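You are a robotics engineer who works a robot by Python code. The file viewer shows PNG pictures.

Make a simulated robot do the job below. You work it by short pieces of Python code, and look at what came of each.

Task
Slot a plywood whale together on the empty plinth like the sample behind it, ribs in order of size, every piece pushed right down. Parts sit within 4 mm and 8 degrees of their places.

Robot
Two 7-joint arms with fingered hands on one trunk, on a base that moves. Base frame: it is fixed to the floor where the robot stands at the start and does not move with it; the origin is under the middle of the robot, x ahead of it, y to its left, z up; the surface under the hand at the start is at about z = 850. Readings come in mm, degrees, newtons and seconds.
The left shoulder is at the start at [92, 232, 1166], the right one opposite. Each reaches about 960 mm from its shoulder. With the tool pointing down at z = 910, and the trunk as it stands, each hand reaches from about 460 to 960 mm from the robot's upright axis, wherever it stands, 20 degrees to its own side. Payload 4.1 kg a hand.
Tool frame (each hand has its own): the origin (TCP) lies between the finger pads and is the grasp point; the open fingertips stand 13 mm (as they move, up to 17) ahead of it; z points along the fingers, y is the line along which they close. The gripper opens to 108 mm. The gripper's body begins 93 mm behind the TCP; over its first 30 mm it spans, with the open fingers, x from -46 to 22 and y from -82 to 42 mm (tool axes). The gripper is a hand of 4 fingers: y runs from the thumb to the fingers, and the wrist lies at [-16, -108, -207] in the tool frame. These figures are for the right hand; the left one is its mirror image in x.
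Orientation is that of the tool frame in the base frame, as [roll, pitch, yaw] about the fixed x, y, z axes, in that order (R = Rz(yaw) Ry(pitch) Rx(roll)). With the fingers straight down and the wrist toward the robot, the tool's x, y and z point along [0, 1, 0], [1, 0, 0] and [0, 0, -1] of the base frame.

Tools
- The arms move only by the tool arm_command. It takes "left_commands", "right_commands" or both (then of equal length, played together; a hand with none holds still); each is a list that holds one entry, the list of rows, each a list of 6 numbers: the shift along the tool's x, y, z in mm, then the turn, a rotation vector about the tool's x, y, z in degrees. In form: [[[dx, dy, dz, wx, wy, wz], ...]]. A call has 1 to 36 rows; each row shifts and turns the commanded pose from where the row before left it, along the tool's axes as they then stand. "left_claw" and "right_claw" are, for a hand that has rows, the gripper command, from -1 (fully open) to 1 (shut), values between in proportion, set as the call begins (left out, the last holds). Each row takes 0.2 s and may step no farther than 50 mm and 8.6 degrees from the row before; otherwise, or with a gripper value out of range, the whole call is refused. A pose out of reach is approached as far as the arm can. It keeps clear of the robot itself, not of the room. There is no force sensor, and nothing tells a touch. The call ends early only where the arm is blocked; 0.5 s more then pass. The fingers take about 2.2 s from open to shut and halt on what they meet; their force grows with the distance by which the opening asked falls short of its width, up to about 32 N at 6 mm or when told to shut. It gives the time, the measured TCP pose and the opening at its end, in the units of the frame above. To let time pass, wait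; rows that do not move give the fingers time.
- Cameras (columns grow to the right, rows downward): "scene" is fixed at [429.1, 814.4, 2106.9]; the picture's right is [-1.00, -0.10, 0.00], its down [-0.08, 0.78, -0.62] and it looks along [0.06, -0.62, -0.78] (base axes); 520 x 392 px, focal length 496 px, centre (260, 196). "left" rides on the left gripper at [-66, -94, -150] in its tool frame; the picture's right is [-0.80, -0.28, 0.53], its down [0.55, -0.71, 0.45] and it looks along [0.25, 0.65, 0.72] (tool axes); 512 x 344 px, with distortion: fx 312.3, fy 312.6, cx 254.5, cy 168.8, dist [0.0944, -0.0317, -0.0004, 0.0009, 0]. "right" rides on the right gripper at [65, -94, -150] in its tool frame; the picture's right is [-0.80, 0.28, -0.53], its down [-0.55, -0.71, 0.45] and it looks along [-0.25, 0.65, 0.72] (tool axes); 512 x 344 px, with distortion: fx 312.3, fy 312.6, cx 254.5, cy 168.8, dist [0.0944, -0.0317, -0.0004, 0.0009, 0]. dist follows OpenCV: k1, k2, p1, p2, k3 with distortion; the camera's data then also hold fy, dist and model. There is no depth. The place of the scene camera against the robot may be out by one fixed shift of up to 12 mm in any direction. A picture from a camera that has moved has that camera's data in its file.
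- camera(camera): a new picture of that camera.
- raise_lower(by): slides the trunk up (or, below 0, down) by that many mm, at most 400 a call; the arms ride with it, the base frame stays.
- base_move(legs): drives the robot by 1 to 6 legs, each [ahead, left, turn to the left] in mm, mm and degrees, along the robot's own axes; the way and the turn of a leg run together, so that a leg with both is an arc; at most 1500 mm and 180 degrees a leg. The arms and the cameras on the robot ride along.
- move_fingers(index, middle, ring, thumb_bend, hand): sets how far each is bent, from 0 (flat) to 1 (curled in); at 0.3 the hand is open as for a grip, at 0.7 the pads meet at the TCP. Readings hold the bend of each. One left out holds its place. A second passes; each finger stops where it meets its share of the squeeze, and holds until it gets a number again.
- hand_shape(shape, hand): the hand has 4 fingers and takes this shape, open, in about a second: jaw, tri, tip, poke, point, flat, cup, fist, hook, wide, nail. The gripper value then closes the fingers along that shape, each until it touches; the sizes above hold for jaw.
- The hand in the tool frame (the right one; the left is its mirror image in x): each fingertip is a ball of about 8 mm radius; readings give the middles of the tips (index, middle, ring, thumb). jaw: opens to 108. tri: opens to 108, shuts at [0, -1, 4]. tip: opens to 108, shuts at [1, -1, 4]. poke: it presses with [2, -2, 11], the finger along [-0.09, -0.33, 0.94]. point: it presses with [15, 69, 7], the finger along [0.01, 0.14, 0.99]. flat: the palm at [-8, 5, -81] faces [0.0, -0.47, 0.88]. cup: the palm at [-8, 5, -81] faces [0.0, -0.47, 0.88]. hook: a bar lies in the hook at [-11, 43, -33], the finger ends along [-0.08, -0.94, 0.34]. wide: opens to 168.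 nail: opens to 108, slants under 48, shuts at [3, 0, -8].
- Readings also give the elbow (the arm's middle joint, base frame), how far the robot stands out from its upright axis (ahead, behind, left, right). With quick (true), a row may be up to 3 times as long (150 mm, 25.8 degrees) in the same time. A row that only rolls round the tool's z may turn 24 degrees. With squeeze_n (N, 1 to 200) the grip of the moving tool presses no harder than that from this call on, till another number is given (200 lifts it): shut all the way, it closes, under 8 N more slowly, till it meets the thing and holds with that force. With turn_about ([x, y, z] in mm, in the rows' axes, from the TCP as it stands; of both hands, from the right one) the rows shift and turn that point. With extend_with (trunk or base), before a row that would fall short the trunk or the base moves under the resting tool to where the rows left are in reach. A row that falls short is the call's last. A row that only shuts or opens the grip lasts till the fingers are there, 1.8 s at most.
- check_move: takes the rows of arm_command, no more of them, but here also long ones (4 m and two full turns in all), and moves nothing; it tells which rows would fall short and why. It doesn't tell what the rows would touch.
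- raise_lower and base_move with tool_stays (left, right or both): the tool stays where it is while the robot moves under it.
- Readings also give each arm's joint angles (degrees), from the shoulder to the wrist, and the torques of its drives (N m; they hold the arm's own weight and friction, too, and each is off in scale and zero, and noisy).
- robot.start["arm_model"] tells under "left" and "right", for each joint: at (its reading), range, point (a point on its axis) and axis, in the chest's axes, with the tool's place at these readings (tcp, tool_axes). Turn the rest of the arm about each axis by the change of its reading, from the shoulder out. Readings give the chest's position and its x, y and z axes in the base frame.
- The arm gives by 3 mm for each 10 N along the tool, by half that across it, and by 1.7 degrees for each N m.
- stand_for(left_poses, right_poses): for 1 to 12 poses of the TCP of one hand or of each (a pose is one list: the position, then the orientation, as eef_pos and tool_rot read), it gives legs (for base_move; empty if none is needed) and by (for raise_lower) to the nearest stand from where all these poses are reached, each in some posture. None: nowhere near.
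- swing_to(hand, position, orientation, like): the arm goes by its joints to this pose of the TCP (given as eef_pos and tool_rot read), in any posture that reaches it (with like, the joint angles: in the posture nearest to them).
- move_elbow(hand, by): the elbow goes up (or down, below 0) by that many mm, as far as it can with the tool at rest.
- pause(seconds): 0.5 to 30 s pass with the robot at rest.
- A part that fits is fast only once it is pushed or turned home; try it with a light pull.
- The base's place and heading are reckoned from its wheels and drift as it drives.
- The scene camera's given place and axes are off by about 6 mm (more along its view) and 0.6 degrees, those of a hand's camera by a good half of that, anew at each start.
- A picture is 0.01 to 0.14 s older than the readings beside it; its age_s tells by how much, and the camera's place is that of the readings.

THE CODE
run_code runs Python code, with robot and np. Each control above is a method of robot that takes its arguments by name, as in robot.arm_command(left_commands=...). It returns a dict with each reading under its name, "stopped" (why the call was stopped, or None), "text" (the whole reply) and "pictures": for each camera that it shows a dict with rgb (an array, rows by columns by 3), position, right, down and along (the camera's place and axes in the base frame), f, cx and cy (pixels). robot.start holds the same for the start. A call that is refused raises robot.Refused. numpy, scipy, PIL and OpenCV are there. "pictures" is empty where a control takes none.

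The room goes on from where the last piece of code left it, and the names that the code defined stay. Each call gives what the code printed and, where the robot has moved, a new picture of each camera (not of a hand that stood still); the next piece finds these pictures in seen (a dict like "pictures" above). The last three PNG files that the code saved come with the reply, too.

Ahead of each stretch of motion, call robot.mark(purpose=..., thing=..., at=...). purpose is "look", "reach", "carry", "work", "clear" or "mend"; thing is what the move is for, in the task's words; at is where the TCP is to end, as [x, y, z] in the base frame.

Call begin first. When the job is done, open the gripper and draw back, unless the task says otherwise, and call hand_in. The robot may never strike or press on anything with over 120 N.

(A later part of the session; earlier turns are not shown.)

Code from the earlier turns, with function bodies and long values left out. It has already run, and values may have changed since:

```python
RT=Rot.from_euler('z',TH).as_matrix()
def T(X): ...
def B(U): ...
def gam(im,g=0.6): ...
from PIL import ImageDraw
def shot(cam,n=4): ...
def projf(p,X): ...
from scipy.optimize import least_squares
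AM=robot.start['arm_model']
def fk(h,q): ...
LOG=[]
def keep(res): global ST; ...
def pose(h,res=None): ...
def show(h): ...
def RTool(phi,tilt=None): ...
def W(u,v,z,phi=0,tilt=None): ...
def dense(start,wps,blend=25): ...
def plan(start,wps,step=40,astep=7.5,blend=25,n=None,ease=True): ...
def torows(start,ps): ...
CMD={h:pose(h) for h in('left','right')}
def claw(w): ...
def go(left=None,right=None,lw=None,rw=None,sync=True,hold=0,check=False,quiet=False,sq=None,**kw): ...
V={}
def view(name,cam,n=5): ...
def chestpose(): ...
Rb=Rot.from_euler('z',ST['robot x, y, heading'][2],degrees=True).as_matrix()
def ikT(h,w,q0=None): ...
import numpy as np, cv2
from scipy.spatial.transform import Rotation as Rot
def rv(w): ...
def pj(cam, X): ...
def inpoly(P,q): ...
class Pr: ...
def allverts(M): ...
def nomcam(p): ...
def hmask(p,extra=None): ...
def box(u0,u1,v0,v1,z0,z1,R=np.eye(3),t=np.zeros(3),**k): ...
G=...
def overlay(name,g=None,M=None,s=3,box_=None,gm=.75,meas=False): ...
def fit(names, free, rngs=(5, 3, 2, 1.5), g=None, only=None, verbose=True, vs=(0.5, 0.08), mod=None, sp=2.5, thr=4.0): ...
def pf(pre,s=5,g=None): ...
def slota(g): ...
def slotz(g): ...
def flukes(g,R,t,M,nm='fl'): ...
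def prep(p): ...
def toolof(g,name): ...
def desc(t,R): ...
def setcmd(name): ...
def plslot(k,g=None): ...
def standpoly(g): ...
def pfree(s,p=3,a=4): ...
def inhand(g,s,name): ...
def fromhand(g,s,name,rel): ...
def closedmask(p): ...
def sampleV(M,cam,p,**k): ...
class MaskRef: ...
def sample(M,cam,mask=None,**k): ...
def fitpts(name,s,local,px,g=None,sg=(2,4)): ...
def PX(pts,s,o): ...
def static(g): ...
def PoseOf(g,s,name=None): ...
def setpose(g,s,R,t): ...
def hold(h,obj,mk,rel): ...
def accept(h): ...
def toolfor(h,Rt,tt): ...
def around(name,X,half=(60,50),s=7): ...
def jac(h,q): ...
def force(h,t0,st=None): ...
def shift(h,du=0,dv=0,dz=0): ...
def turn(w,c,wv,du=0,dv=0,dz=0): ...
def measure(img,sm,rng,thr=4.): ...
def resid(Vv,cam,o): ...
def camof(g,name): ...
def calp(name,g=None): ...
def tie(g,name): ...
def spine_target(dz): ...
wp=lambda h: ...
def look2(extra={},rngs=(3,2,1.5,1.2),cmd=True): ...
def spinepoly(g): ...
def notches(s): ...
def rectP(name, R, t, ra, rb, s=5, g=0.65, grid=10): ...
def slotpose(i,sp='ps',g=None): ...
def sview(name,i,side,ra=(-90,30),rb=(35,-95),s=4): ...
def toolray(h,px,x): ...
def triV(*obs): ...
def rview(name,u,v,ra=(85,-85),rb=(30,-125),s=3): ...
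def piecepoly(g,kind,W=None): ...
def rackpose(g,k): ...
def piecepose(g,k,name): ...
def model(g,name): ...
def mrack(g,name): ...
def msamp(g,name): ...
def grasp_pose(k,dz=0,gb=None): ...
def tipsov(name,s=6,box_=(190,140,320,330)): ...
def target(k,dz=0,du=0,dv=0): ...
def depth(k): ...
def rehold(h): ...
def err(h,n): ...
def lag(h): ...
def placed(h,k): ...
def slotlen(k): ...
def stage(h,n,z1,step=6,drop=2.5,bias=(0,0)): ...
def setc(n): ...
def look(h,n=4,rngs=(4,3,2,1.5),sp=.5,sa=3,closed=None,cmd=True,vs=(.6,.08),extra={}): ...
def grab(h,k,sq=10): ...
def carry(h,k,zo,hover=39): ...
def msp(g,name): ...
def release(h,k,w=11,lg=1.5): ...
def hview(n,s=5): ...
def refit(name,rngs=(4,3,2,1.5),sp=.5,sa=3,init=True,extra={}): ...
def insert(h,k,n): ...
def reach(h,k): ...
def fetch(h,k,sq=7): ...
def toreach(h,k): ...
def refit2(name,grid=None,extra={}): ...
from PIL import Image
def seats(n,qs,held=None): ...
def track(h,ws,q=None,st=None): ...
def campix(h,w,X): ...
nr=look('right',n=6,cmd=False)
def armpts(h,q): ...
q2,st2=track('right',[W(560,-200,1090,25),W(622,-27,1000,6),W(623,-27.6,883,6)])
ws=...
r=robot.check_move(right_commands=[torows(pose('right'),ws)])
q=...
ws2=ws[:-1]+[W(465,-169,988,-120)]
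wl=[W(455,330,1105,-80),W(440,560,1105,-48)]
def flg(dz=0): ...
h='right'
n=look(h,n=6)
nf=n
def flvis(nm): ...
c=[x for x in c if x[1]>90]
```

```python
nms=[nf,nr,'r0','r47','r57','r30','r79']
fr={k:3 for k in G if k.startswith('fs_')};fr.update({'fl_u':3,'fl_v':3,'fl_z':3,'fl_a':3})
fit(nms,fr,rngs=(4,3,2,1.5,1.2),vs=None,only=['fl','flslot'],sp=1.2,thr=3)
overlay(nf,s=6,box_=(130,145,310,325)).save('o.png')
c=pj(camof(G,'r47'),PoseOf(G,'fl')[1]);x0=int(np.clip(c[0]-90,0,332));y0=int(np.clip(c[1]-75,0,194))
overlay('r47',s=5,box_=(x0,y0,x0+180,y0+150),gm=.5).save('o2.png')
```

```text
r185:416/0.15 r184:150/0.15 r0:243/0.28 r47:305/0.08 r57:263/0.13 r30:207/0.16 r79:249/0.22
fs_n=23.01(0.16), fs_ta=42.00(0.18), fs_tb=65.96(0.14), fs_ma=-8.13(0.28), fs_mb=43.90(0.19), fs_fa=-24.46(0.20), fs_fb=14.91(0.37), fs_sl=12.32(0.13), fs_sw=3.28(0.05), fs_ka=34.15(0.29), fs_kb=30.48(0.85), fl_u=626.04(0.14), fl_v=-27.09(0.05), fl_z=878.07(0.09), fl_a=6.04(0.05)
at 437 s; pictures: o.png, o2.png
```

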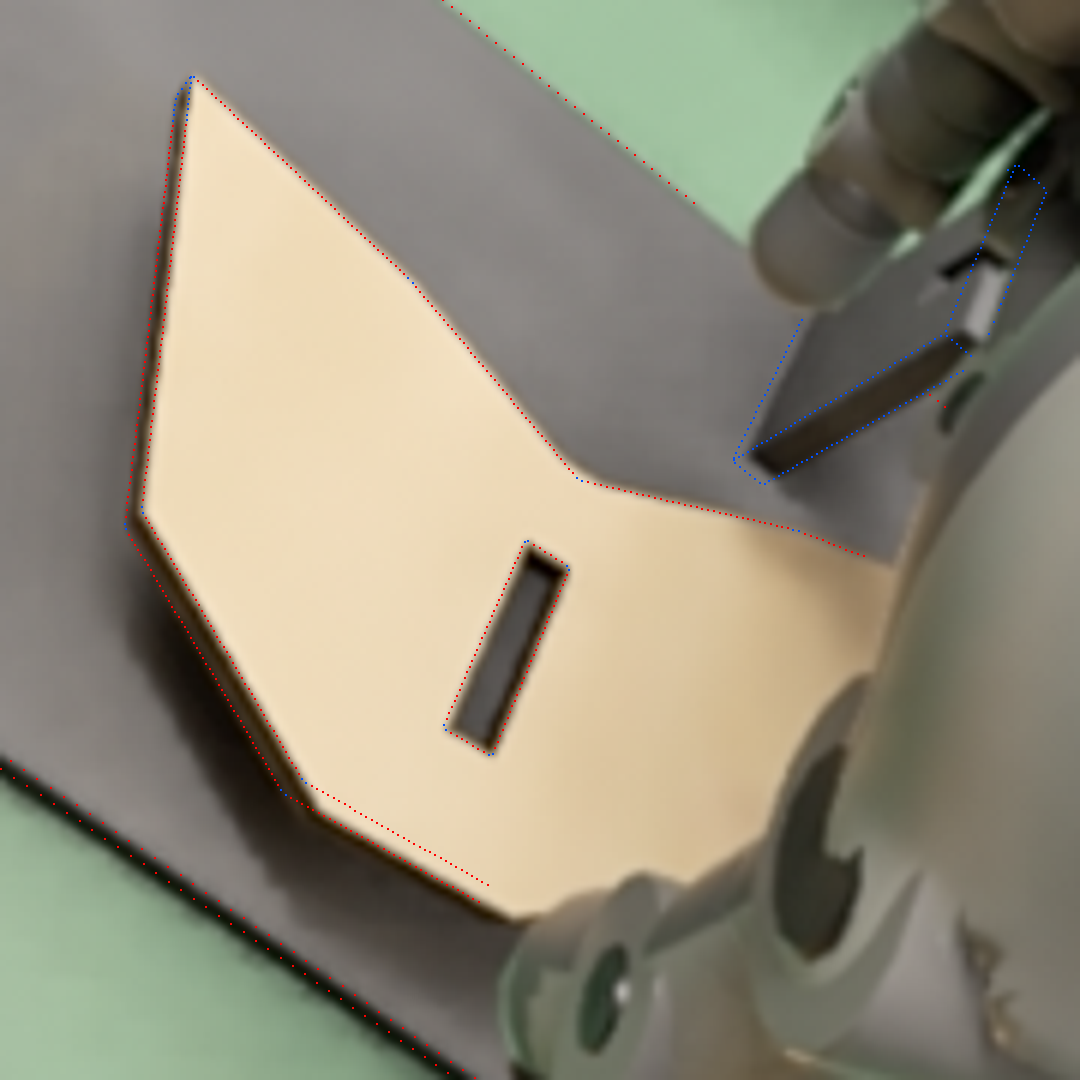

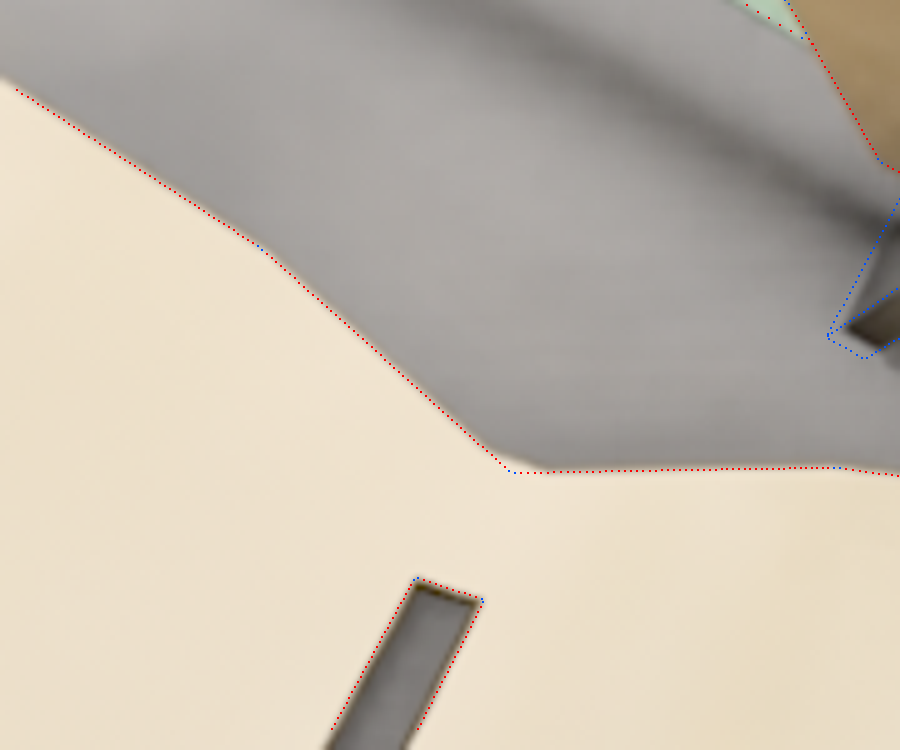

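```python
G['fs_fa']=-26.3;G['fs_fb']=13.5
fr={k:2 for k in G if k.startswith('fs_')};fr.update({'fl_u':3,'fl_v':3,'fl_z':3,'fl_a':3})
fit(nms,fr,rngs=(1.5,1.5,1.2),vs=None,only=['fl','flslot'],sp=1.2,thr=3)
overlay(nf,s=6,box_=(130,145,310,325)).save('o.png')
t,R=toolof(G,nf);Ro,to=PoseOf(G,'fl');print(np.round(t,1),np.round(T(pose('right')[0]),1))
for i in(0,3): print(np.round(Ro.T@(t+R@ST['right_fingertips'][i]-to),1))
# earlier finger readings near 50 mm opening
for L in LOG:
    for hh in('left','right'):
        if 35<L[hh+'_grip_width']<75 and L['time']>60: print(round(L['time']),hh,L[hh+'_grip_width'],L[hh+'_fingertips'][0],L[hh+'_fingertips'][3])
```

```text
r185:418/0.13 r184:148/0.14 r0:243/0.28 r47:305/0.08 r57:264/0.15 r30:209/0.15 r79:247/0.17
fs_n=23.01(0.16), fs_ta=42.00(0.18), fs_tb=65.96(0.14), fs_ma=-8.12(0.26), fs_mb=43.91(0.19), fs_fa=-26.08(0.16), fs_fb=12.07(0.30), fs_sl=12.31(0.13), fs_sw=3.28(0.05), fs_ka=34.15(0.28), fs_kb=30.52(0.81), fl_u=626.06(0.14), fl_v=-27.09(0.04), fl_z=878.04(0.08), fl_a=6.04(0.05)
[626.4 -28.6 928.6] [626.9 -28.7 927.7]
[42.7 -1.4 46.4]
[-41.5  -6.1  48. ]
61 left 39.1 [-10.1, 26.8, 4.2] [1.6, -28.1, 3.2]
62 left 39.1 [-10.1, 26.8, 4.2] [1.6, -28.1, 3.2]
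62 left 39.1 [-10.1, 26.8, 4.2] [1.6, -28.1, 3.2]
64 left 39.1 [-10.1, 26.8, 4.2] [1.6, -28.1, 3.2]
66 left 39.1 [-10.1, 26.8, 4.2] [1.6, -28.1, 3.2]
67 left 39.1 [-10.1, 26.8, 4.2] [1.6, -28.1, 3.2]
69 left 39.1 [-10.1, 26.8, 4.2] [1.6, -28.1, 3.2]
69 right 41.3 [10.5, 27.2, 4.1] [-2.7, -28.7, 3.5]
70 left 39.1 [-10.1, 26.8, 4.2] [1.6, -28.1, 3.2]
70 right 41.3 [10.5, 27.2, 4.1] [-2.7, -28.7, 3.5]
74 left 39.1 [-10.1, 26.8, 4.2] [1.6, -28.1, 3.2]
74 right 41.3 [10.5, 27.2, 4.1] [-2.7, -28.7, 3.5]
75 left 39.1 [-10.1, 26.8, 4.2] [1.6, -28.1, 3.2]
75 right 41.3 [10.5, 27.2, 4.1] [-2.7, -28.7, 3.5]
90 right 35.5 [8.6, 25.4, 4.1] [-2.2, -27.3, 2.4]
92 left 38.5 [-9.8, 28.5, 4.5] [2.3, -28.5, 3.4]
92 right 41.2 [9.9, 28.0, 3.9] [-2.4, -29.4, 2.9]
92 right 41.2 [9.9, 28.0, 3.9] [-2.4, -29.4, 2.9]
437 right 70.2 [0.0, 42.5, 4.1] [-4.5, -41.7, 2.7]
at 437 s; pictures: o.png
```

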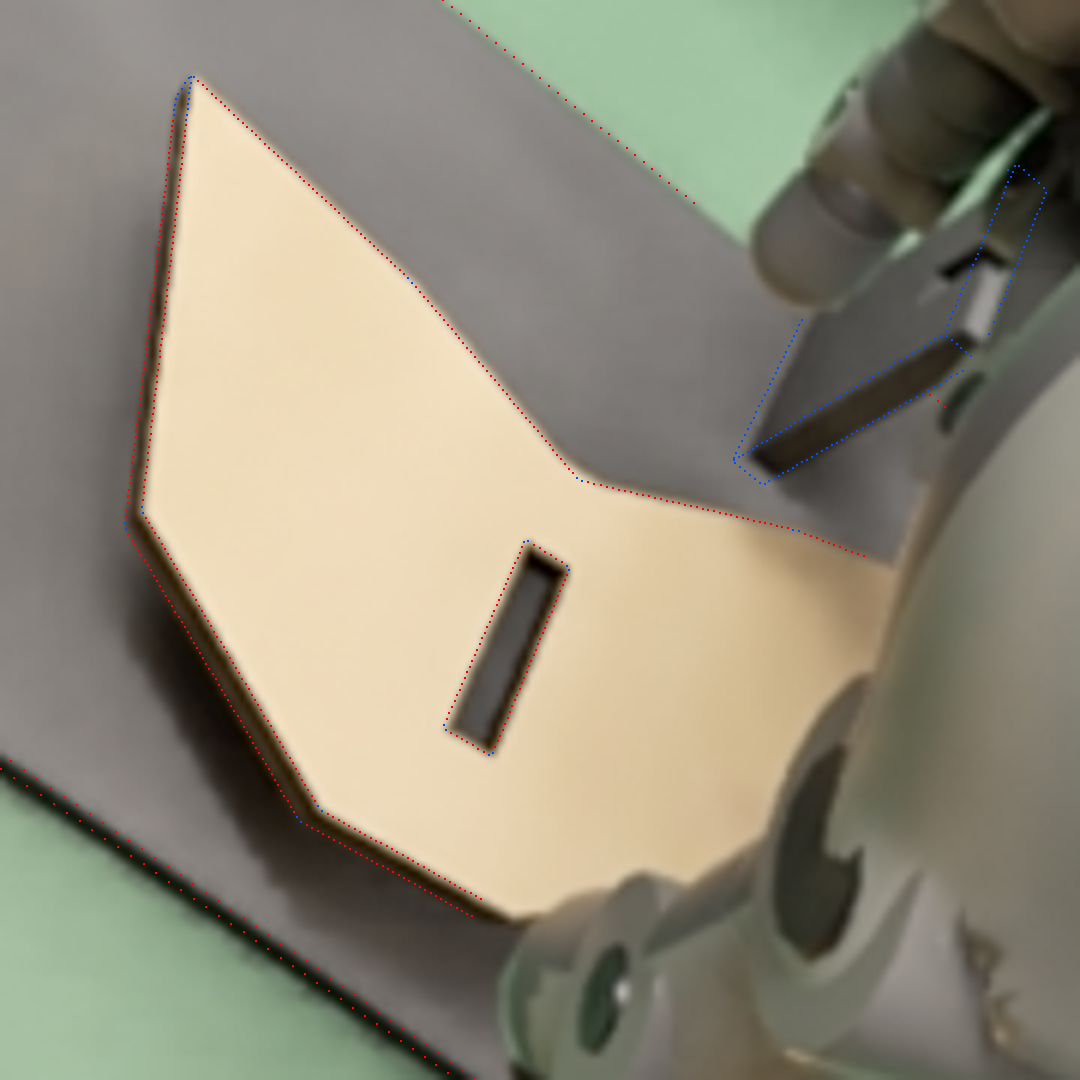

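```python
def flgrasp(dz=0):
    Ro,to=PoseOf(G,'fl');a=np.array([.3,32.5,4.2]);b=np.array([-3.2,-33,2.8]);d=(a-b)/np.linalg.norm(a-b)
    z=np.array([0,0,-1.]);z-=d*(z@d);z/=np.linalg.norm(z);Rr=np.c_[d,np.cross(z,d),z]   # flukes axes in tool frame
    R=Ro@Rr.T;c=to+Ro@[-1.2,0,1.0]+[0,0,dz]
    return (B(c-R@((a+b)/2)),RT@R)
robot.mark(purpose='reach',thing='flukes',at=flgrasp()[0].tolist())
setc(nf)
go(right=[flgrasp(25),flgrasp(0)],step=14,blend=8,quiet=True)
n=look(h,n=4)
fit([n],{},rngs=(2,1.5),vs=(1,.1),verbose=False)
t,R=toolof(G,n);Ro,to=PoseOf(G,'fl');print(np.round(t-T(flgrasp()[0]),1))
for i in(0,3): print(np.round(Ro.T@(t+R@ST['right_fingertips'][i]-to),1))
tipsov(n,s=5,box_=(110,130,330,344)).save('o.png')
print(np.round(armpts('right',ST['right_joint angles'])[3:6]))
```

```text
[1.4 3.8 6.2]
[43.4  3.   8.2]
[-40.9   2.7   6.5]
[[ 296. -293. 1195.]
 [ 368. -221. 1151.]
 [ 509.  -43. 1096.]]
at 438 s; pictures: scene, right, o.png
```

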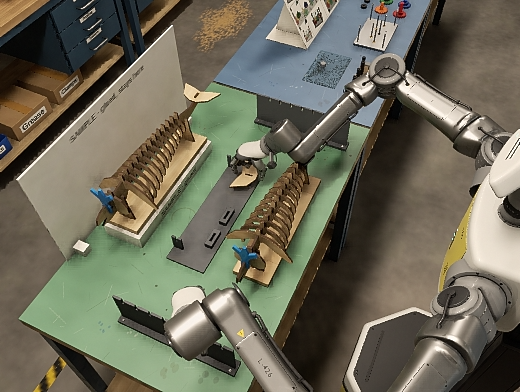

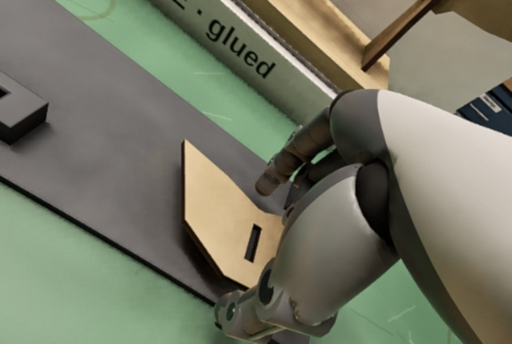

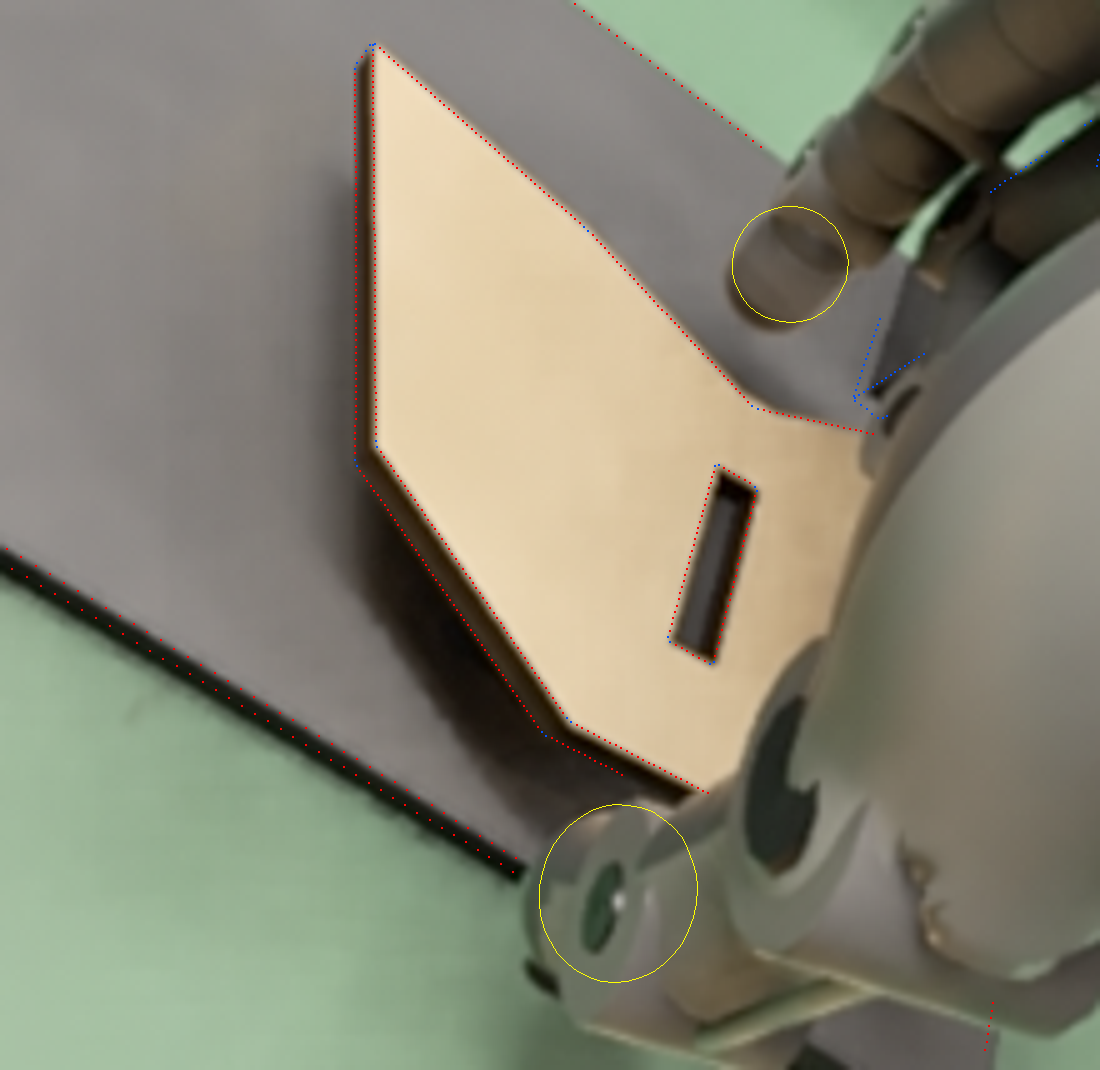

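```python
print('meas',np.round(T(pose(h)[0]),1),'cmd',np.round(T(CMD[h][0]),1),'vis',np.round(t,1))
print('rot err',np.round(np.degrees(Rot.from_matrix(pose(h)[1]@CMD[h][1].T).as_rotvec()),2), np.round(np.degrees(Rot.from_matrix(RT@R@CMD[h][1].T).as_rotvec()),2))
print(force(h,np.array(LOG[-2]['right_joint torques'])),ST['right_joint torques'],LOG[-2]['right_joint torques'],ST['right_joint angles'],LOG[-2]['right_joint angles'])
print(ST['right_fingertips'],LOG[-2]['right_fingertips'])
print('cam',np.round(t+R@[65,-94,-150]),ST['chest position'],LOG[-2]['chest position'])
print(ST.get('text'))
nl=look('left',n=4,cmd=False);g_=seats(nl,['R0','R5','L7'])
```

```text
meas [627.1 -22.6 887.9] cmd [626.4 -21.9 888.8] vis [626.4 -21.9 888.8]
rot err [ 0.2  0.3 -0.1] [-0. -0. -0.]
[ 16.9   4.5 -30.6] [4.26, 0.91, -2.87, -1.08, -1.45, 0.25, 0.0] [19.29, 7.7, 12.9, -2.54, -1.5, 0.36, 0.02] [86.7, 47.4, -98.6, 95.6, 50.1, -51.5, 84.6] [91.9, 49.9, -98.9, 97.1, 58.9, -51.2, 77.1]
[[0.0, 42.5, 4.1], [-10.0, -4.8, -50.6], [-26.6, -7.5, -58.3], [-4.5, -41.7, 2.7]] [[0.0, 42.5, 4.1], [-10.0, -4.8, -50.6], [-26.6, -7.5, -58.3], [-4.5, -41.7, 2.7]]
cam [ 523.   36. 1036.] [-92.1, 144.8, 1147.2] [-88.5, 141.5, 1145.4]
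time: 438.4
left_eef_pos: [608.1, 376.1, 1106.0]
left_tool_rot: [-179.9, -0.2, 21.7]
left_grip_width: 105.2
left_shape: tip
left_bend: [0.3, 0.93, 0.95, 0.31]
left_fingertips: [[-0.2, 61.3, 2.5], [8.4, -3.6, -50.7], [27.8, -8.2, -59.9], [7.0, -60.9, 2.5]]
left_joint angles: [51.8, 92.3, -28.3, 100.6, 115.5, -74.6, -21.9]
left_joint torques: [16.07, 14.78, 8.43, -1.5, -0.66, 0.95, -0.14]
left_elbow: [296.9, 641.2, 1215.5]
right_eef_pos: [581.6, -235.7, 887.9]
right_tool_rot: [178.3, -0.5, 73.1]
right_grip_width: 70.2
right_shape: tip
right_bend: [0.44, 0.93, 0.95, 0.43]
right_fingertips: [[0.0, 42.5, 4.1], [-10.0, -4.8, -50.6], [-26.6, -7.5, -58.3], [-4.5, -41.7, 2.7]]
right_joint angles: [86.7, 47.4, -98.6, 95.6, 50.1, -51.5, 84.6]
right_joint torques: [4.26, 0.91, -2.87, -1.08, -1.45, 0.25, 0.0]
right_elbow: [178.8, -382.9, 1190.2]
right joints allow a turn about the tool's z of: [110.0, -30.0]
trunk travel left (down, up): [-650.0, 290.0]
robot x, y, heading: [-89.4, 142.5, -20.0]
stands out: [822.0, 289.0, 672.0, 478.0]
chest position: [-92.1, 144.8, 1147.2]
chest axes: [[0.9386, -0.345, 0.0], [0.345, 0.9386, -0.0022], [0.0007, 0.002, 1.0]]
  seat R0 [0.5, -0.1, -1.3] yaw,tu,tv [0.2, -1.0, -0.6]
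  seat R5 [1.0, 0.1, -1.2] yaw,tu,tv [-0.3, 0.4, 0.2]
  seat L7 [-0.3, 0.7, -1.3] yaw,tu,tv [-0.3, -0.6, 0.5]
  spine dv 1.3
at 438 s; pictures: none, as the robot has not moved
```

```python
ps=shot('scene',6);im=np.asarray(ps['rgb'],np.float32)
Image.fromarray(gam(im,.8)).crop((215,85,375,245)).resize((1120,1120),Image.BICUBIC).save('o.png')
overlay(nl,s=4,box_=(250,0,512,140)).save('o2.png')
print(np.round(armpts('right',ST['right_joint angles'])))
def axes(h,q):
    m=AM[h];R=np.eye(3);out=[]
    for i in range(7):
        a=np.array(m['axis'][i]);out.append(RT.T@Rb@R@a);R=R@Rot.from_rotvec(a/np.linalg.norm(a)*np.radians(q[i]-m['at'][i])).as_matrix()
    return np.array(out)
print(np.round(axes('right',ST['right_joint angles']),2))
```

```text
[[ -71.  -60. 1148.]
 [ -49. -128. 1168.]
 [  50. -185. 1180.]
 [ 296. -293. 1195.]
 [ 368. -221. 1151.]
 [ 509.  -43. 1096.]
 [ 543.  -41. 1053.]]
[[-0.  -1.   0.3]
 [-0.1 -0.3 -0.9]
 [ 0.9 -0.5  0.1]
 [ 0.1  0.4  0.9]
 [ 0.4  0.8 -0.4]
 [ 0.8 -0.1  0.6]
 [ 0.6  0.  -0.8]]
at 438 s; pictures: o.png, o2.png
```

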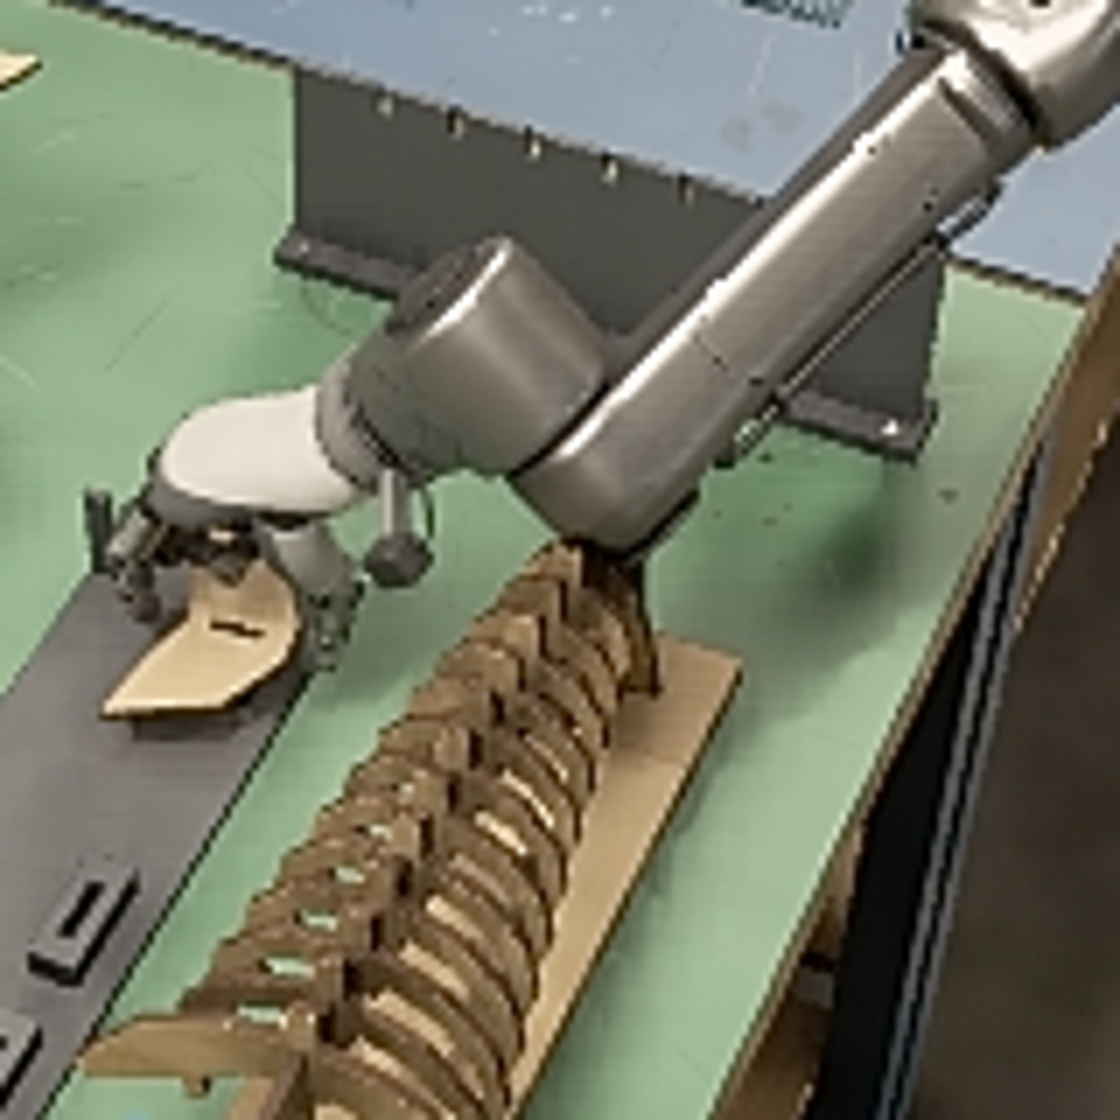

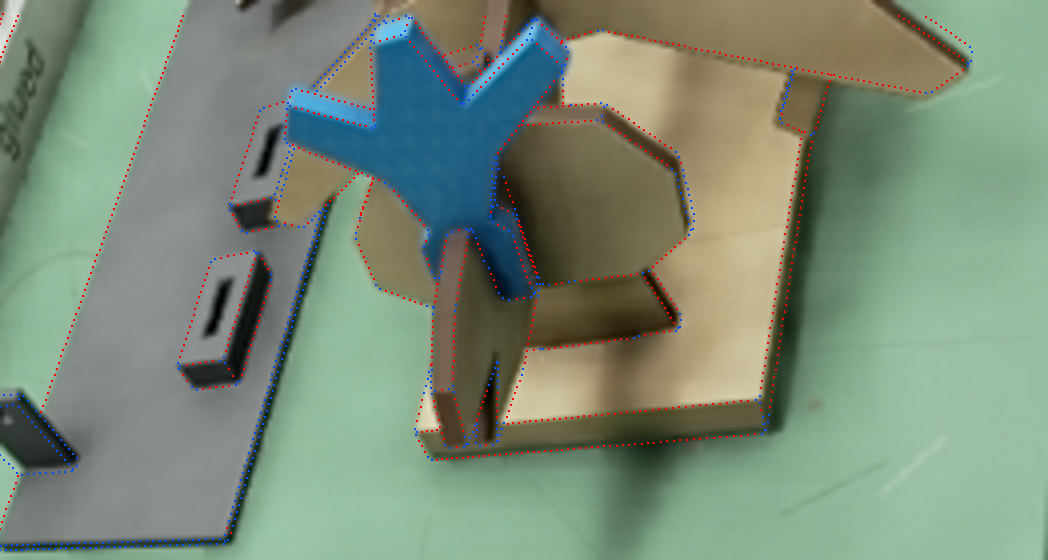

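```python
M=model(G,n)
WP=[]
for k_ in [k for k in M if k.startswith('pc') or k in('sn','st1','st2')]:
    pr=M[k_];P=np.array(pr.P);Q=np.roll(P,-1,0)
    pts=np.vstack([a+(b-a)*np.linspace(0,1,max(2,int(np.linalg.norm(b-a)/3)))[:,None] for a,b in zip(P,Q)])
    for s in(-.5,.5): WP.append(np.c_[pts,np.full(len(pts),s*pr.th)]@pr.R.T+pr.t)
WP=np.vstack(WP);print(len(WP),[np.round(slotpose(i)[1]+[0,0,21.8],1).tolist() for i in(12,13,14)])
def foreclr(h,q,off=(0,0,0),d1=105,r=40):
    P=np.array(armpts(h,q))+off;A=axes(h,q);a6=A[5]*(1 if h=='right' else -1)
    X=WP-P[5];s=-(X@a6);Y=X+np.outer(s,a6);L=np.clip(-(Y@A[4]),0,170);rad=np.linalg.norm(Y+np.outer(L,A[4]),axis=1)
    d=np.c_[rad-r,np.maximum(s-d1,-s)];dd=np.linalg.norm(np.maximum(d,0),axis=1)+np.minimum(d.max(1),0);i=dd.argmin()
    return round(dd[i],1),np.round(WP[i]).tolist(),np.round(P[5]-95*a6).tolist(),round(s[i]),round(rad[i])
qn=np.array(ST['right_joint angles']);a,b,_=fk('right',qn);off=t-T(Rb@a+np.array(ST['chest position']));print('fk offset',off)
print(foreclr('right',qn,off))
def ikz(h,w,ze,q0):
    p=Rb.T@(w[0]-np.array(ST['chest position']));R=Rb.T@w[1]
    def f(q):
        a,b,pts=fk(h,q);return np.r_[a-p,300*Rot.from_matrix(b@R.T).as_rotvec(),.05*(pts[3][2]+ST['chest position'][2]-ze)]
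    return least_squares(f,q0).x
Ro,to=PoseOf(G,'fl');cn=to+Ro@[31.6,0,1]
for dl in(0,7):
  for rho in(0,5):
    for ze in(1190,1230,1260,1290):
        w=turn(turn(flgrasp(),cn,Ro@[rho,0,0]),cn,[0,0,dl]);q=ikz('right',w,ze,qn)
        print(dl,rho,ze,np.round(q).tolist(),round(armpts('right',q)[3][2]),foreclr('right',q))
```

```text
6246 [[463.0, 1.4, 1024.7], [463.3, -22.7, 1020.9], [463.6, -46.7, 1017.3]]
fk offset [ 3.1 -3.3 -4.2]
(np.float64(-15.8), [457.0, -44.0, 1017.0], [438.0, -41.0, 1032.0], 89, 24)
0 0 1190 [86.0, 47.0, -99.0, 94.0, 51.0, -51.0, 84.0] 1190 (np.float64(-17.9), [458.0, -49.0, 1017.0], [439.0, -41.0, 1029.0], 87, 22)
0 0 1230 [94.0, 46.0, -111.0, 95.0, 52.0, -44.0, 91.0] 1230 (np.float64(-17.8), [458.0, -49.0, 1017.0], [439.0, -53.0, 1028.0], 87, 21)
0 0 1260 [100.0, 44.0, -121.0, 94.0, 53.0, -38.0, 97.0] 1260 (np.float64(-16.3), [458.0, -49.0, 1017.0], [440.0, -63.0, 1029.0], 86, 24)
0 0 1290 [106.0, 40.0, -132.0, 94.0, 51.0, -30.0, 105.0] 1290 (np.float64(-7.9), [458.0, -49.0, 1017.0], [443.0, -77.0, 1030.0], 84, 32)
0 5 1190 [86.0, 49.0, -99.0, 95.0, 52.0, -46.0, 85.0] 1190 (np.float64(-16.3), [458.0, -49.0, 1017.0], [440.0, -56.0, 1028.0], 89, 21)
0 5 1230 [93.0, 48.0, -112.0, 95.0, 52.0, -39.0, 92.0] 1230 (np.float64(-13.5), [458.0, -49.0, 1017.0], [440.0, -69.0, 1027.0], 87, 27)
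0 5 1260 [100.0, 46.0, -122.0, 94.0, 52.0, -32.0, 100.0] 1260 (np.float64(-5.6), [458.0, -49.0, 1017.0], [442.0, -80.0, 1027.0], 84, 34)
0 5 1290 [106.0, 42.0, -133.0, 94.0, 48.0, -24.0, 110.0] 1290 (np.float64(4.6), [461.0, -85.0, 986.0], [446.0, -97.0, 1028.0], 105, 45)
7 0 1190 [86.0, 49.0, -99.0, 94.0, 52.0, -46.0, 76.0] 1190 (np.float64(-15.7), [463.0, -49.0, 1017.0], [442.0, -55.0, 1030.0], 87, 24)
7 0 1230 [93.0, 48.0, -111.0, 94.0, 53.0, -38.0, 83.0] 1230 (np.float64(-14.5), [458.0, -49.0, 1017.0], [442.0, -67.0, 1029.0], 90, 25)
7 0 1260 [100.0, 45.0, -122.0, 94.0, 52.0, -32.0, 90.0] 1260 (np.float64(-6.7), [458.0, -49.0, 1017.0], [444.0, -79.0, 1028.0], 87, 33)
7 0 1290 [106.0, 42.0, -133.0, 93.0, 49.0, -24.0, 101.0] 1290 (np.float64(4.9), [461.0, -82.0, 987.0], [448.0, -96.0, 1029.0], 107, 45)
7 5 1190 [85.0, 50.0, -99.0, 94.0, 55.0, -41.0, 76.0] 1190 (np.float64(-10.7), [463.0, -49.0, 1017.0], [445.0, -67.0, 1031.0], 91, 29)
7 5 1230 [93.0, 49.0, -112.0, 94.0, 55.0, -33.0, 83.0] 1230 (np.float64(-4.9), [458.0, -49.0, 1017.0], [445.0, -80.0, 1029.0], 93, 35)
7 5 1260 [99.0, 47.0, -122.0, 93.0, 53.0, -26.0, 92.0] 1260 (np.float64(2.9), [461.0, -79.0, 988.0], [447.0, -93.0, 1027.0], 107, 42)
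7 5 1290 [106.0, 43.0, -135.0, 92.0, 47.0, -17.0, 105.0] 1290 (np.float64(7.5), [461.0, -95.0, 984.0], [454.0, -115.0, 1027.0], 109, 46)
at 438 s; pictures: none, as the robot has not moved
```

```python
P=np.array(armpts('right',qn))+off;A=axes('right',qn);print(np.round(A[4:],3))
I=Image.fromarray(gam(im,.8)).crop((255,105,355,205)).resize((1100,1100),Image.BICUBIC);d=ImageDraw.Draw(I)
def sp_(X): return (projf(ps,np.array([B(x) for x in np.atleast_2d(X)]))-[255,105]+.5)*11-.5
an=np.linspace(0,2*np.pi,60);e1=A[4];e2=np.cross(A[5],e1)
tabs=np.array([slotpose(i)[1]+[0,0,21.8] for i in range(7,15)])
for x,y in sp_(tabs): d.ellipse([x-4,y-4,x+4,y+4],fill=(0,0,255))
for s,r,col in((-38,40,'green'),(45,40,'yellow'),(85,36,'red')):
    d.line([tuple(x) for x in sp_(P[5]-s*A[5]+r*(np.outer(np.cos(an),e1)+np.outer(np.sin(an),e2)))],fill=col)
d.line([tuple(x) for x in sp_([P[5]+50*A[5],P[5]-100*A[5]])],fill='white')
I.save('o.png')
```

```text
[[ 0.4  0.8 -0.4]
 [ 0.8 -0.1  0.6]
 [ 0.6  0.  -0.8]]
at 438 s; pictures: o.png
```

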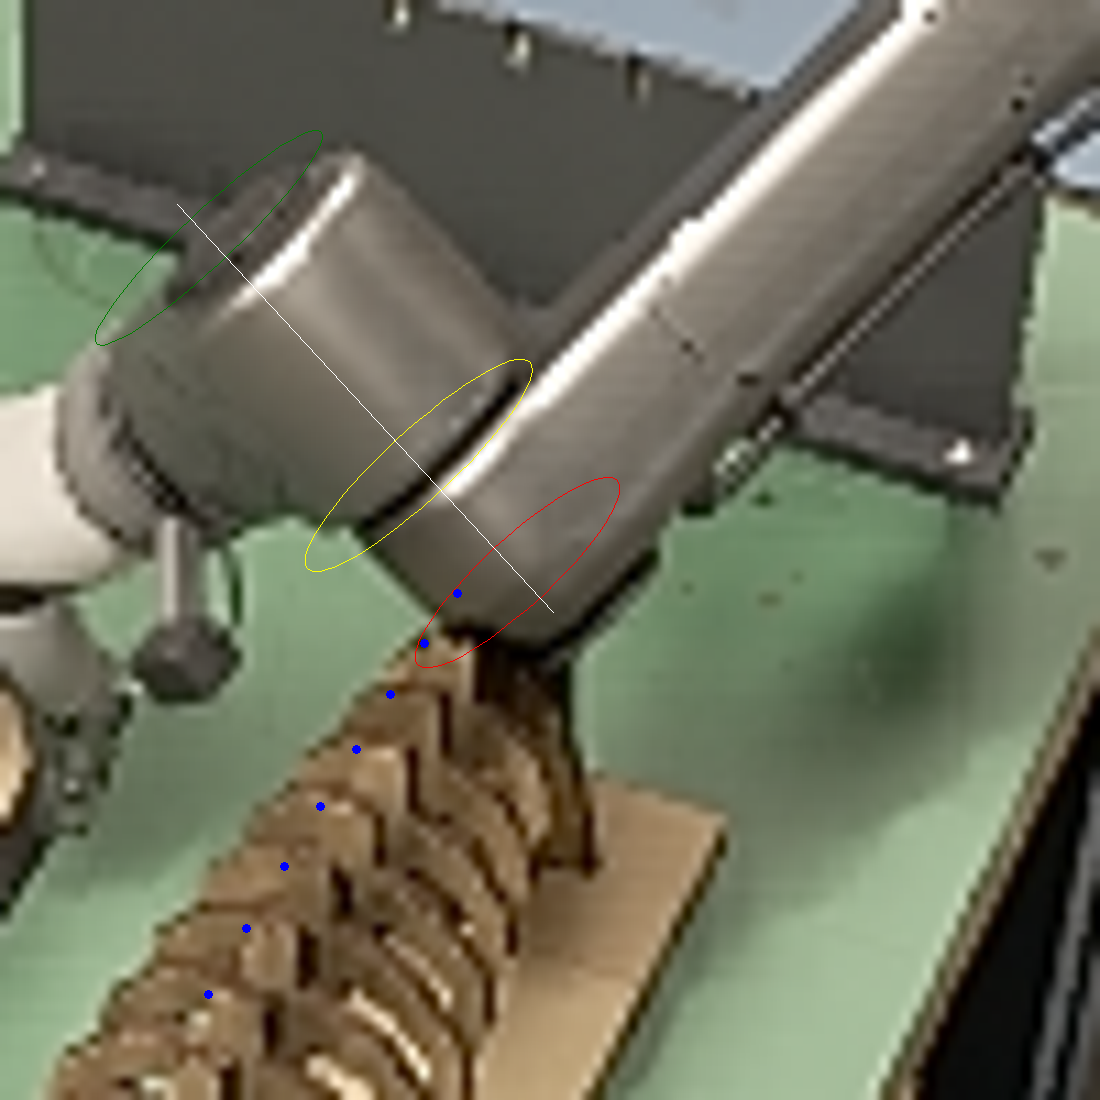

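```python
print('now',foreclr('right',qn,off,92,33))
for dl in(0,7):
  for rho in(0,4):
    for ze in(1230,1260,1290,1310):
        w=turn(turn(flgrasp(),cn,Ro@[rho,0,0]),cn,[0,0,dl]);q=ikz('right',w,ze,qn)
        print(dl,rho,ze,np.round(q).tolist(),foreclr('right',q,0,92,33),foreclr('right',q,0,100,38)[0])
# does the elbow keep its place over later rows?
for L in LOG[-14:]: print(round(L['time'],1),np.round(T(np.array(L['right_eef_pos']))),np.round(T(np.array(L['right_elbow']))),np.round(L['right_joint angles']))
```

```text
now (np.float64(-5.4), [463.0, -43.0, 1017.0], [438.0, -41.0, 1032.0], 85, 28)
0 0 1230 [94.0, 46.0, -111.0, 95.0, 52.0, -44.0, 91.0] (np.float64(-8.7), [463.0, -49.0, 1017.0], [439.0, -53.0, 1028.0], 83, 24) -13.7
0 0 1260 [100.0, 44.0, -121.0, 94.0, 53.0, -38.0, 97.0] (np.float64(-6.4), [463.0, -49.0, 1017.0], [440.0, -63.0, 1029.0], 82, 27) -13.6
0 0 1290 [106.0, 40.0, -132.0, 94.0, 51.0, -30.0, 105.0] (np.float64(-0.9), [458.0, -49.0, 1017.0], [443.0, -77.0, 1030.0], 84, 32) -5.9
0 0 1310 [110.0, 37.0, -141.0, 94.0, 48.0, -24.0, 114.0] (np.float64(9.6), [458.0, -49.0, 1017.0], [447.0, -91.0, 1034.0], 79, 43) 4.6
0 4 1230 [93.0, 47.0, -111.0, 95.0, 52.0, -40.0, 92.0] (np.float64(-5.5), [463.0, -49.0, 1017.0], [440.0, -65.0, 1027.0], 83, 28) -12.8
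0 4 1260 [100.0, 45.0, -122.0, 94.0, 52.0, -33.0, 99.0] (np.float64(-1.1), [458.0, -49.0, 1017.0], [442.0, -77.0, 1027.0], 85, 32) -6.1
0 4 1290 [106.0, 42.0, -133.0, 94.0, 49.0, -25.0, 109.0] (np.float64(11.1), [458.0, -49.0, 1017.0], [446.0, -93.0, 1029.0], 79, 44) 6.1
0 4 1310 [110.0, 38.0, -142.0, 93.0, 43.0, -19.0, 121.0] (np.float64(22.2), [467.0, -88.0, 986.0], [453.0, -111.0, 1032.0], 101, 53) 14.3
7 0 1230 [93.0, 48.0, -111.0, 94.0, 53.0, -38.0, 83.0] (np.float64(-4.8), [463.0, -49.0, 1017.0], [442.0, -67.0, 1029.0], 85, 28) -10.0
7 0 1260 [100.0, 45.0, -122.0, 94.0, 52.0, -32.0, 90.0] (np.float64(0.3), [458.0, -49.0, 1017.0], [444.0, -79.0, 1028.0], 87, 33) -4.7
7 0 1290 [106.0, 42.0, -133.0, 93.0, 49.0, -24.0, 101.0] (np.float64(13.7), [458.0, -49.0, 1017.0], [448.0, -96.0, 1029.0], 81, 47) 8.7
7 0 1310 [110.0, 38.0, -143.0, 92.0, 42.0, -17.0, 114.0] (np.float64(24.1), [467.0, -91.0, 985.0], [457.0, -115.0, 1033.0], 104, 54) 16.2
7 4 1230 [93.0, 49.0, -112.0, 94.0, 54.0, -34.0, 83.0] (np.float64(0.5), [458.0, -49.0, 1017.0], [445.0, -78.0, 1029.0], 93, 33) -5.0
7 4 1260 [99.0, 46.0, -122.0, 93.0, 53.0, -27.0, 91.0] (np.float64(10.3), [458.0, -49.0, 1017.0], [447.0, -90.0, 1028.0], 88, 43) 5.3
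7 4 1290 [106.0, 43.0, -135.0, 92.0, 47.0, -19.0, 104.0] (np.float64(19.7), [467.0, -88.0, 986.0], [453.0, -111.0, 1028.0], 103, 49) 11.3
7 4 1310 [110.0, 38.0, -146.0, 90.0, 33.0, -10.0, 125.0] (np.float64(31.2), [467.0, -110.0, 980.0], [469.0, -140.0, 1034.0], 106, 61) 23.0
391.5 [ 460. -375. 1091.] [  49. -481. 1285.] [ 92.  97. -81.  97. 126. -62. -30.]
394.9 [ 461. -375. 1091.] [  49. -481. 1285.] [ 92.  97. -81.  97. 126. -62. -30.]
396.5 [ 460. -375. 1091.] [  49. -481. 1285.] [ 92.  97. -81.  97. 126. -62. -30.]
398.1 [ 461. -375. 1091.] [  49. -481. 1285.] [ 92.  97. -81.  97. 126. -62. -30.]
403.3 [ 460. -376. 1091.] [  48. -483. 1287.] [ 94.  97. -84.  97. 126. -61. -30.]
406.9 [ 460. -375. 1091.] [  48. -483. 1287.] [ 94.  97. -84.  97. 126. -61. -30.]
409.4 [ 460. -375. 1091.] [  48. -483. 1287.] [ 94.  97. -84.  97. 126. -61. -30.]
413.1 [ 460. -376. 1091.] [  48. -483. 1287.] [ 94.  97. -84.  97. 126. -61. -30.]
417.2 [ 460. -377. 1092.] [  47. -483. 1284.] [ 94.  97. -84.  97. 126. -61. -30.]
419.1 [ 460. -377. 1092.] [  52. -483. 1286.] [ 94.  97. -84.  97. 126. -61. -30.]
420.4 [ 460. -377. 1092.] [  48. -483. 1284.] [ 94.  97. -84.  97. 126. -62. -30.]
432.7 [ 461. -375. 1092.] [  51. -485. 1288.] [ 94.  97. -84.  97. 126. -62. -30.]
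436.9 [627. -29. 928.] [ 295. -303. 1225.] [ 92.  50. -99.  97.  59. -51.  77.]
438.4 [627. -23. 888.] [ 299. -299. 1190.] [ 87.  47. -99.  96.  50. -52.  85.]
at 438 s; pictures: none, as the robot has not moved
```

```python
def flg2(dz=0):
    Ro,to=PoseOf(G,'fl');return turn(flgrasp(dz),to+Ro@[31.6,0,1],[0,0,7])
robot.mark(purpose='mend',thing='flukes',at=flg2(24)[0].tolist())
tq=np.array(ST['right_joint torques']);setc(n)
go(right=[shift(h,0,0,9),flg2(24)],step=10,blend=4,quiet=True)
print(force(h,tq),ST['right_joint torques'],np.round(T(pose(h)[0])-T(CMD[h][0]),1))
res=keep(robot.move_elbow(hand='right',by=112));print(res.get('stopped'))
qn=np.array(ST['right_joint angles']);print(qn,np.round(T(np.array(ST['right_elbow']))),ST['right_joint torques'],foreclr('right',qn,0,92,33))
n=look(h,n=4);fit([n],{},rngs=(2,1.5),vs=(1,.1),verbose=False)
t,R=toolof(G,n);print(np.round(t-T(flg2(24)[0]),1))
tipsov(n,s=4,box_=(110,130,330,344)).save('o.png')
```

```text
[-19.6  -5.6  32.7] [19.17, 7.66, 13.03, -1.85, -1.53, 0.21, 0.1] [-0.1 -2.1 -8.4]
None
[ 112.2   40.5 -139.1   95.6   52.   -20.5  103. ] [ 291. -222. 1321.] [19.51, 5.42, 7.5, -5.67, -0.55, -0.36, 0.01] (np.float64(29.0), [458.0, -49.0, 1017.0], [448.0, -98.0, 1054.0], 92, 62)
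[-0.2 -3.1 -7.6]
at 442 s; pictures: scene, right, o.png
```

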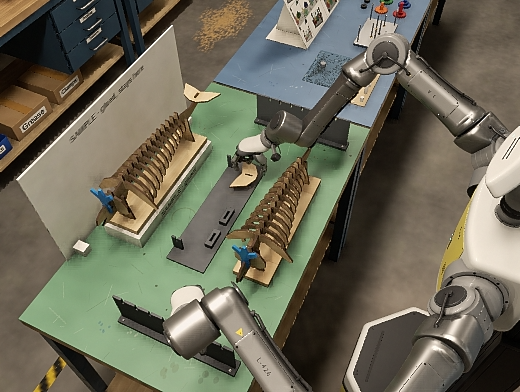

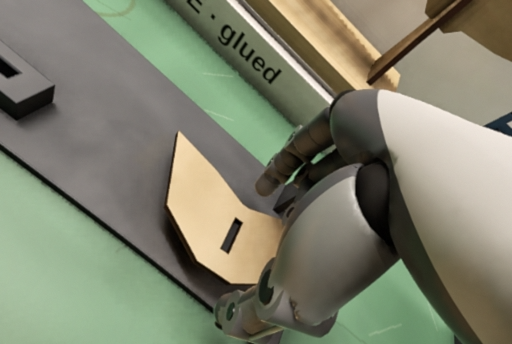

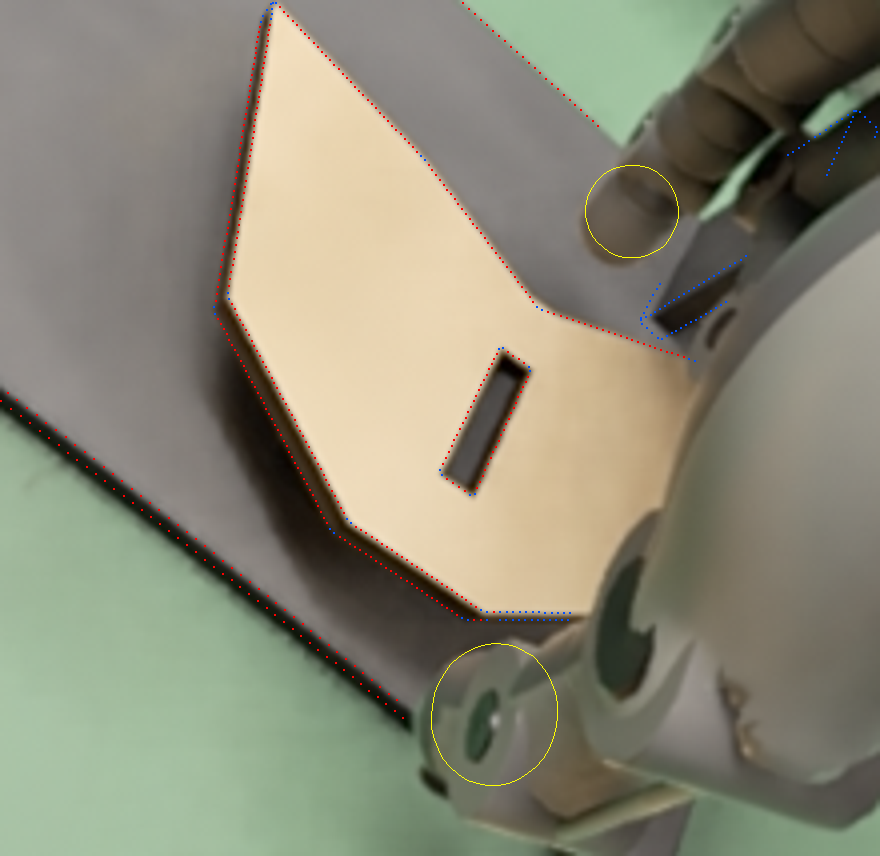

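```python
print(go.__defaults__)
robot.mark(purpose='reach',thing='flukes',at=flg2()[0].tolist())
tq=np.array(ST['right_joint torques']);setc(n)
go(right=[flg2(10),flg2(0)],step=7,blend=3,quiet=True)
qn=np.array(ST['right_joint angles']);print(force(h,tq),ST['right_joint torques'],qn,np.round(T(np.array(ST['right_elbow']))),foreclr('right',qn,0,92,33))
n=look(h,n=4);fit([n],{},rngs=(2,1.5),vs=(1,.1),verbose=False)
t,R=toolof(G,n);Ro,to=PoseOf(G,'fl');print(np.round(t-T(flg2()[0]),1))
for i in(0,3): print(np.round(Ro.T@(t+R@ST['right_fingertips'][i]-to),1))
tipsov(n,s=4,box_=(110,130,330,344)).save('o.png')
```

```text
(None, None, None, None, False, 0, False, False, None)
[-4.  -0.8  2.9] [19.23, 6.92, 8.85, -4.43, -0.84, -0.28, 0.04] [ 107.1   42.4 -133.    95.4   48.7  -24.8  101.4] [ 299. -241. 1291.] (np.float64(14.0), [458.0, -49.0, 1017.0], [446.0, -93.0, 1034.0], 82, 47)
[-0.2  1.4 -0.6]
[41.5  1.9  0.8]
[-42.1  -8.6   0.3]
at 443 s; pictures: scene, right, o.png
```

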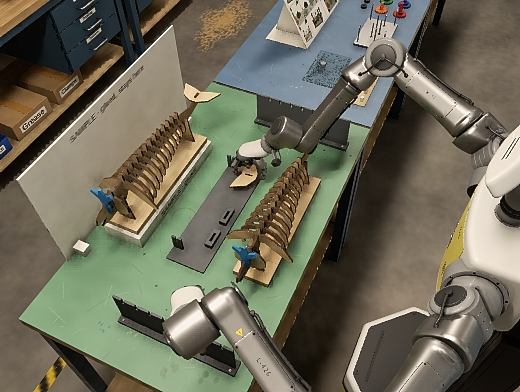

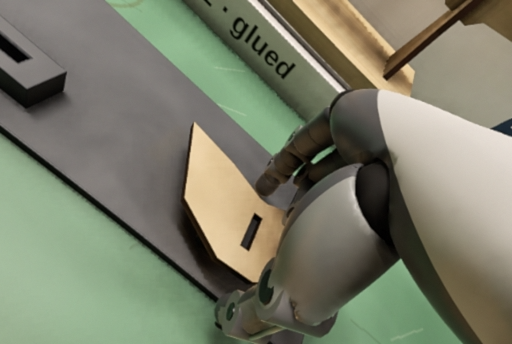

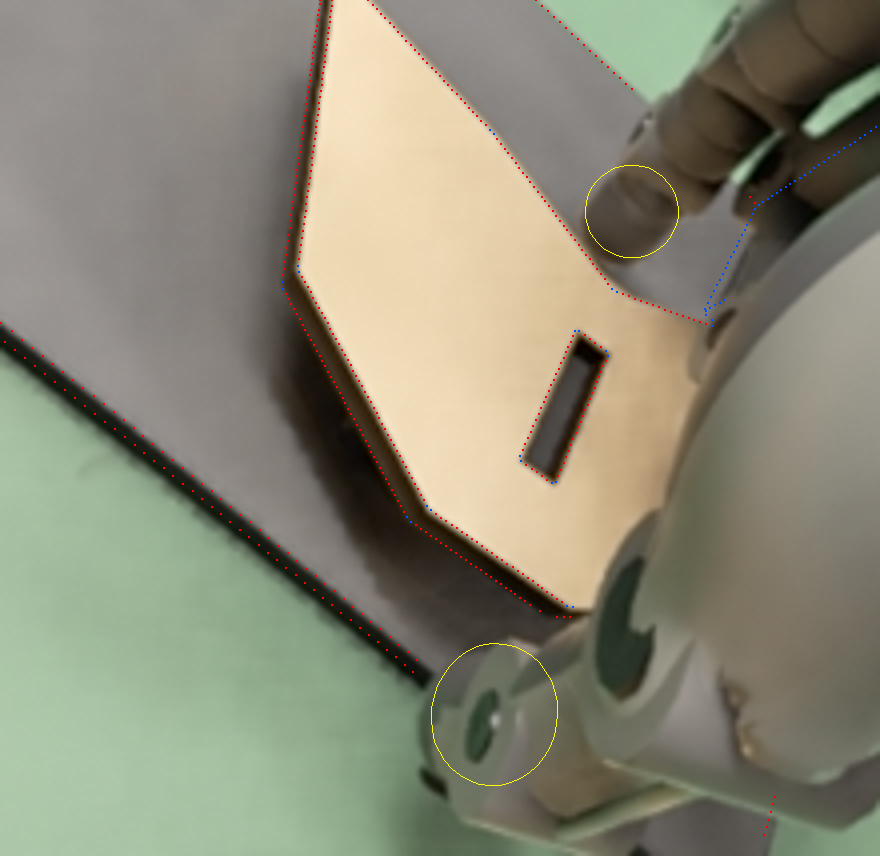

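```python
res=go(right=[],rw=0,sq=7,quiet=True);print(ST['right_fingertips'],ST['right_grip_width'],ST['time'])
n=look(h,n=4,cmd=False)
G0fl={k:G[k] for k in pfree('fl')}
g_=dict(G);fit([n],pfree('fl',1.5,3),rngs=(4,3,2,1.5),g=g_,vs=None,only=['fl','flslot'],sp=1.2,thr=3)
t,R=toolof(g_,n);Ro,to=PoseOf(g_,'fl')
for i in(0,3): print(np.round(Ro.T@(t+R@ST['right_fingertips'][i]-to),1))
overlay(n,g=g_,s=4,box_=(110,100,330,344)).save('o.png')
```

```text
[[-0.4, 25.8, 5.0], [-8.6, -4.6, -57.4], [-27.0, -6.7, -64.4], [-3.0, -36.1, 4.1]] 44.3 444.4
r190:312/0.11
fl_u=625.46(0.39), fl_v=-28.51(0.18), fl_z=876.65(0.60), fl_a=5.74(0.38), fl_tu=4.55(0.45), fl_tv=-1.66(0.50)
[24.9  1.3  3.8]
[-36.4  -6.   -1.8]
at 444 s; pictures: scene, right, o.png
```

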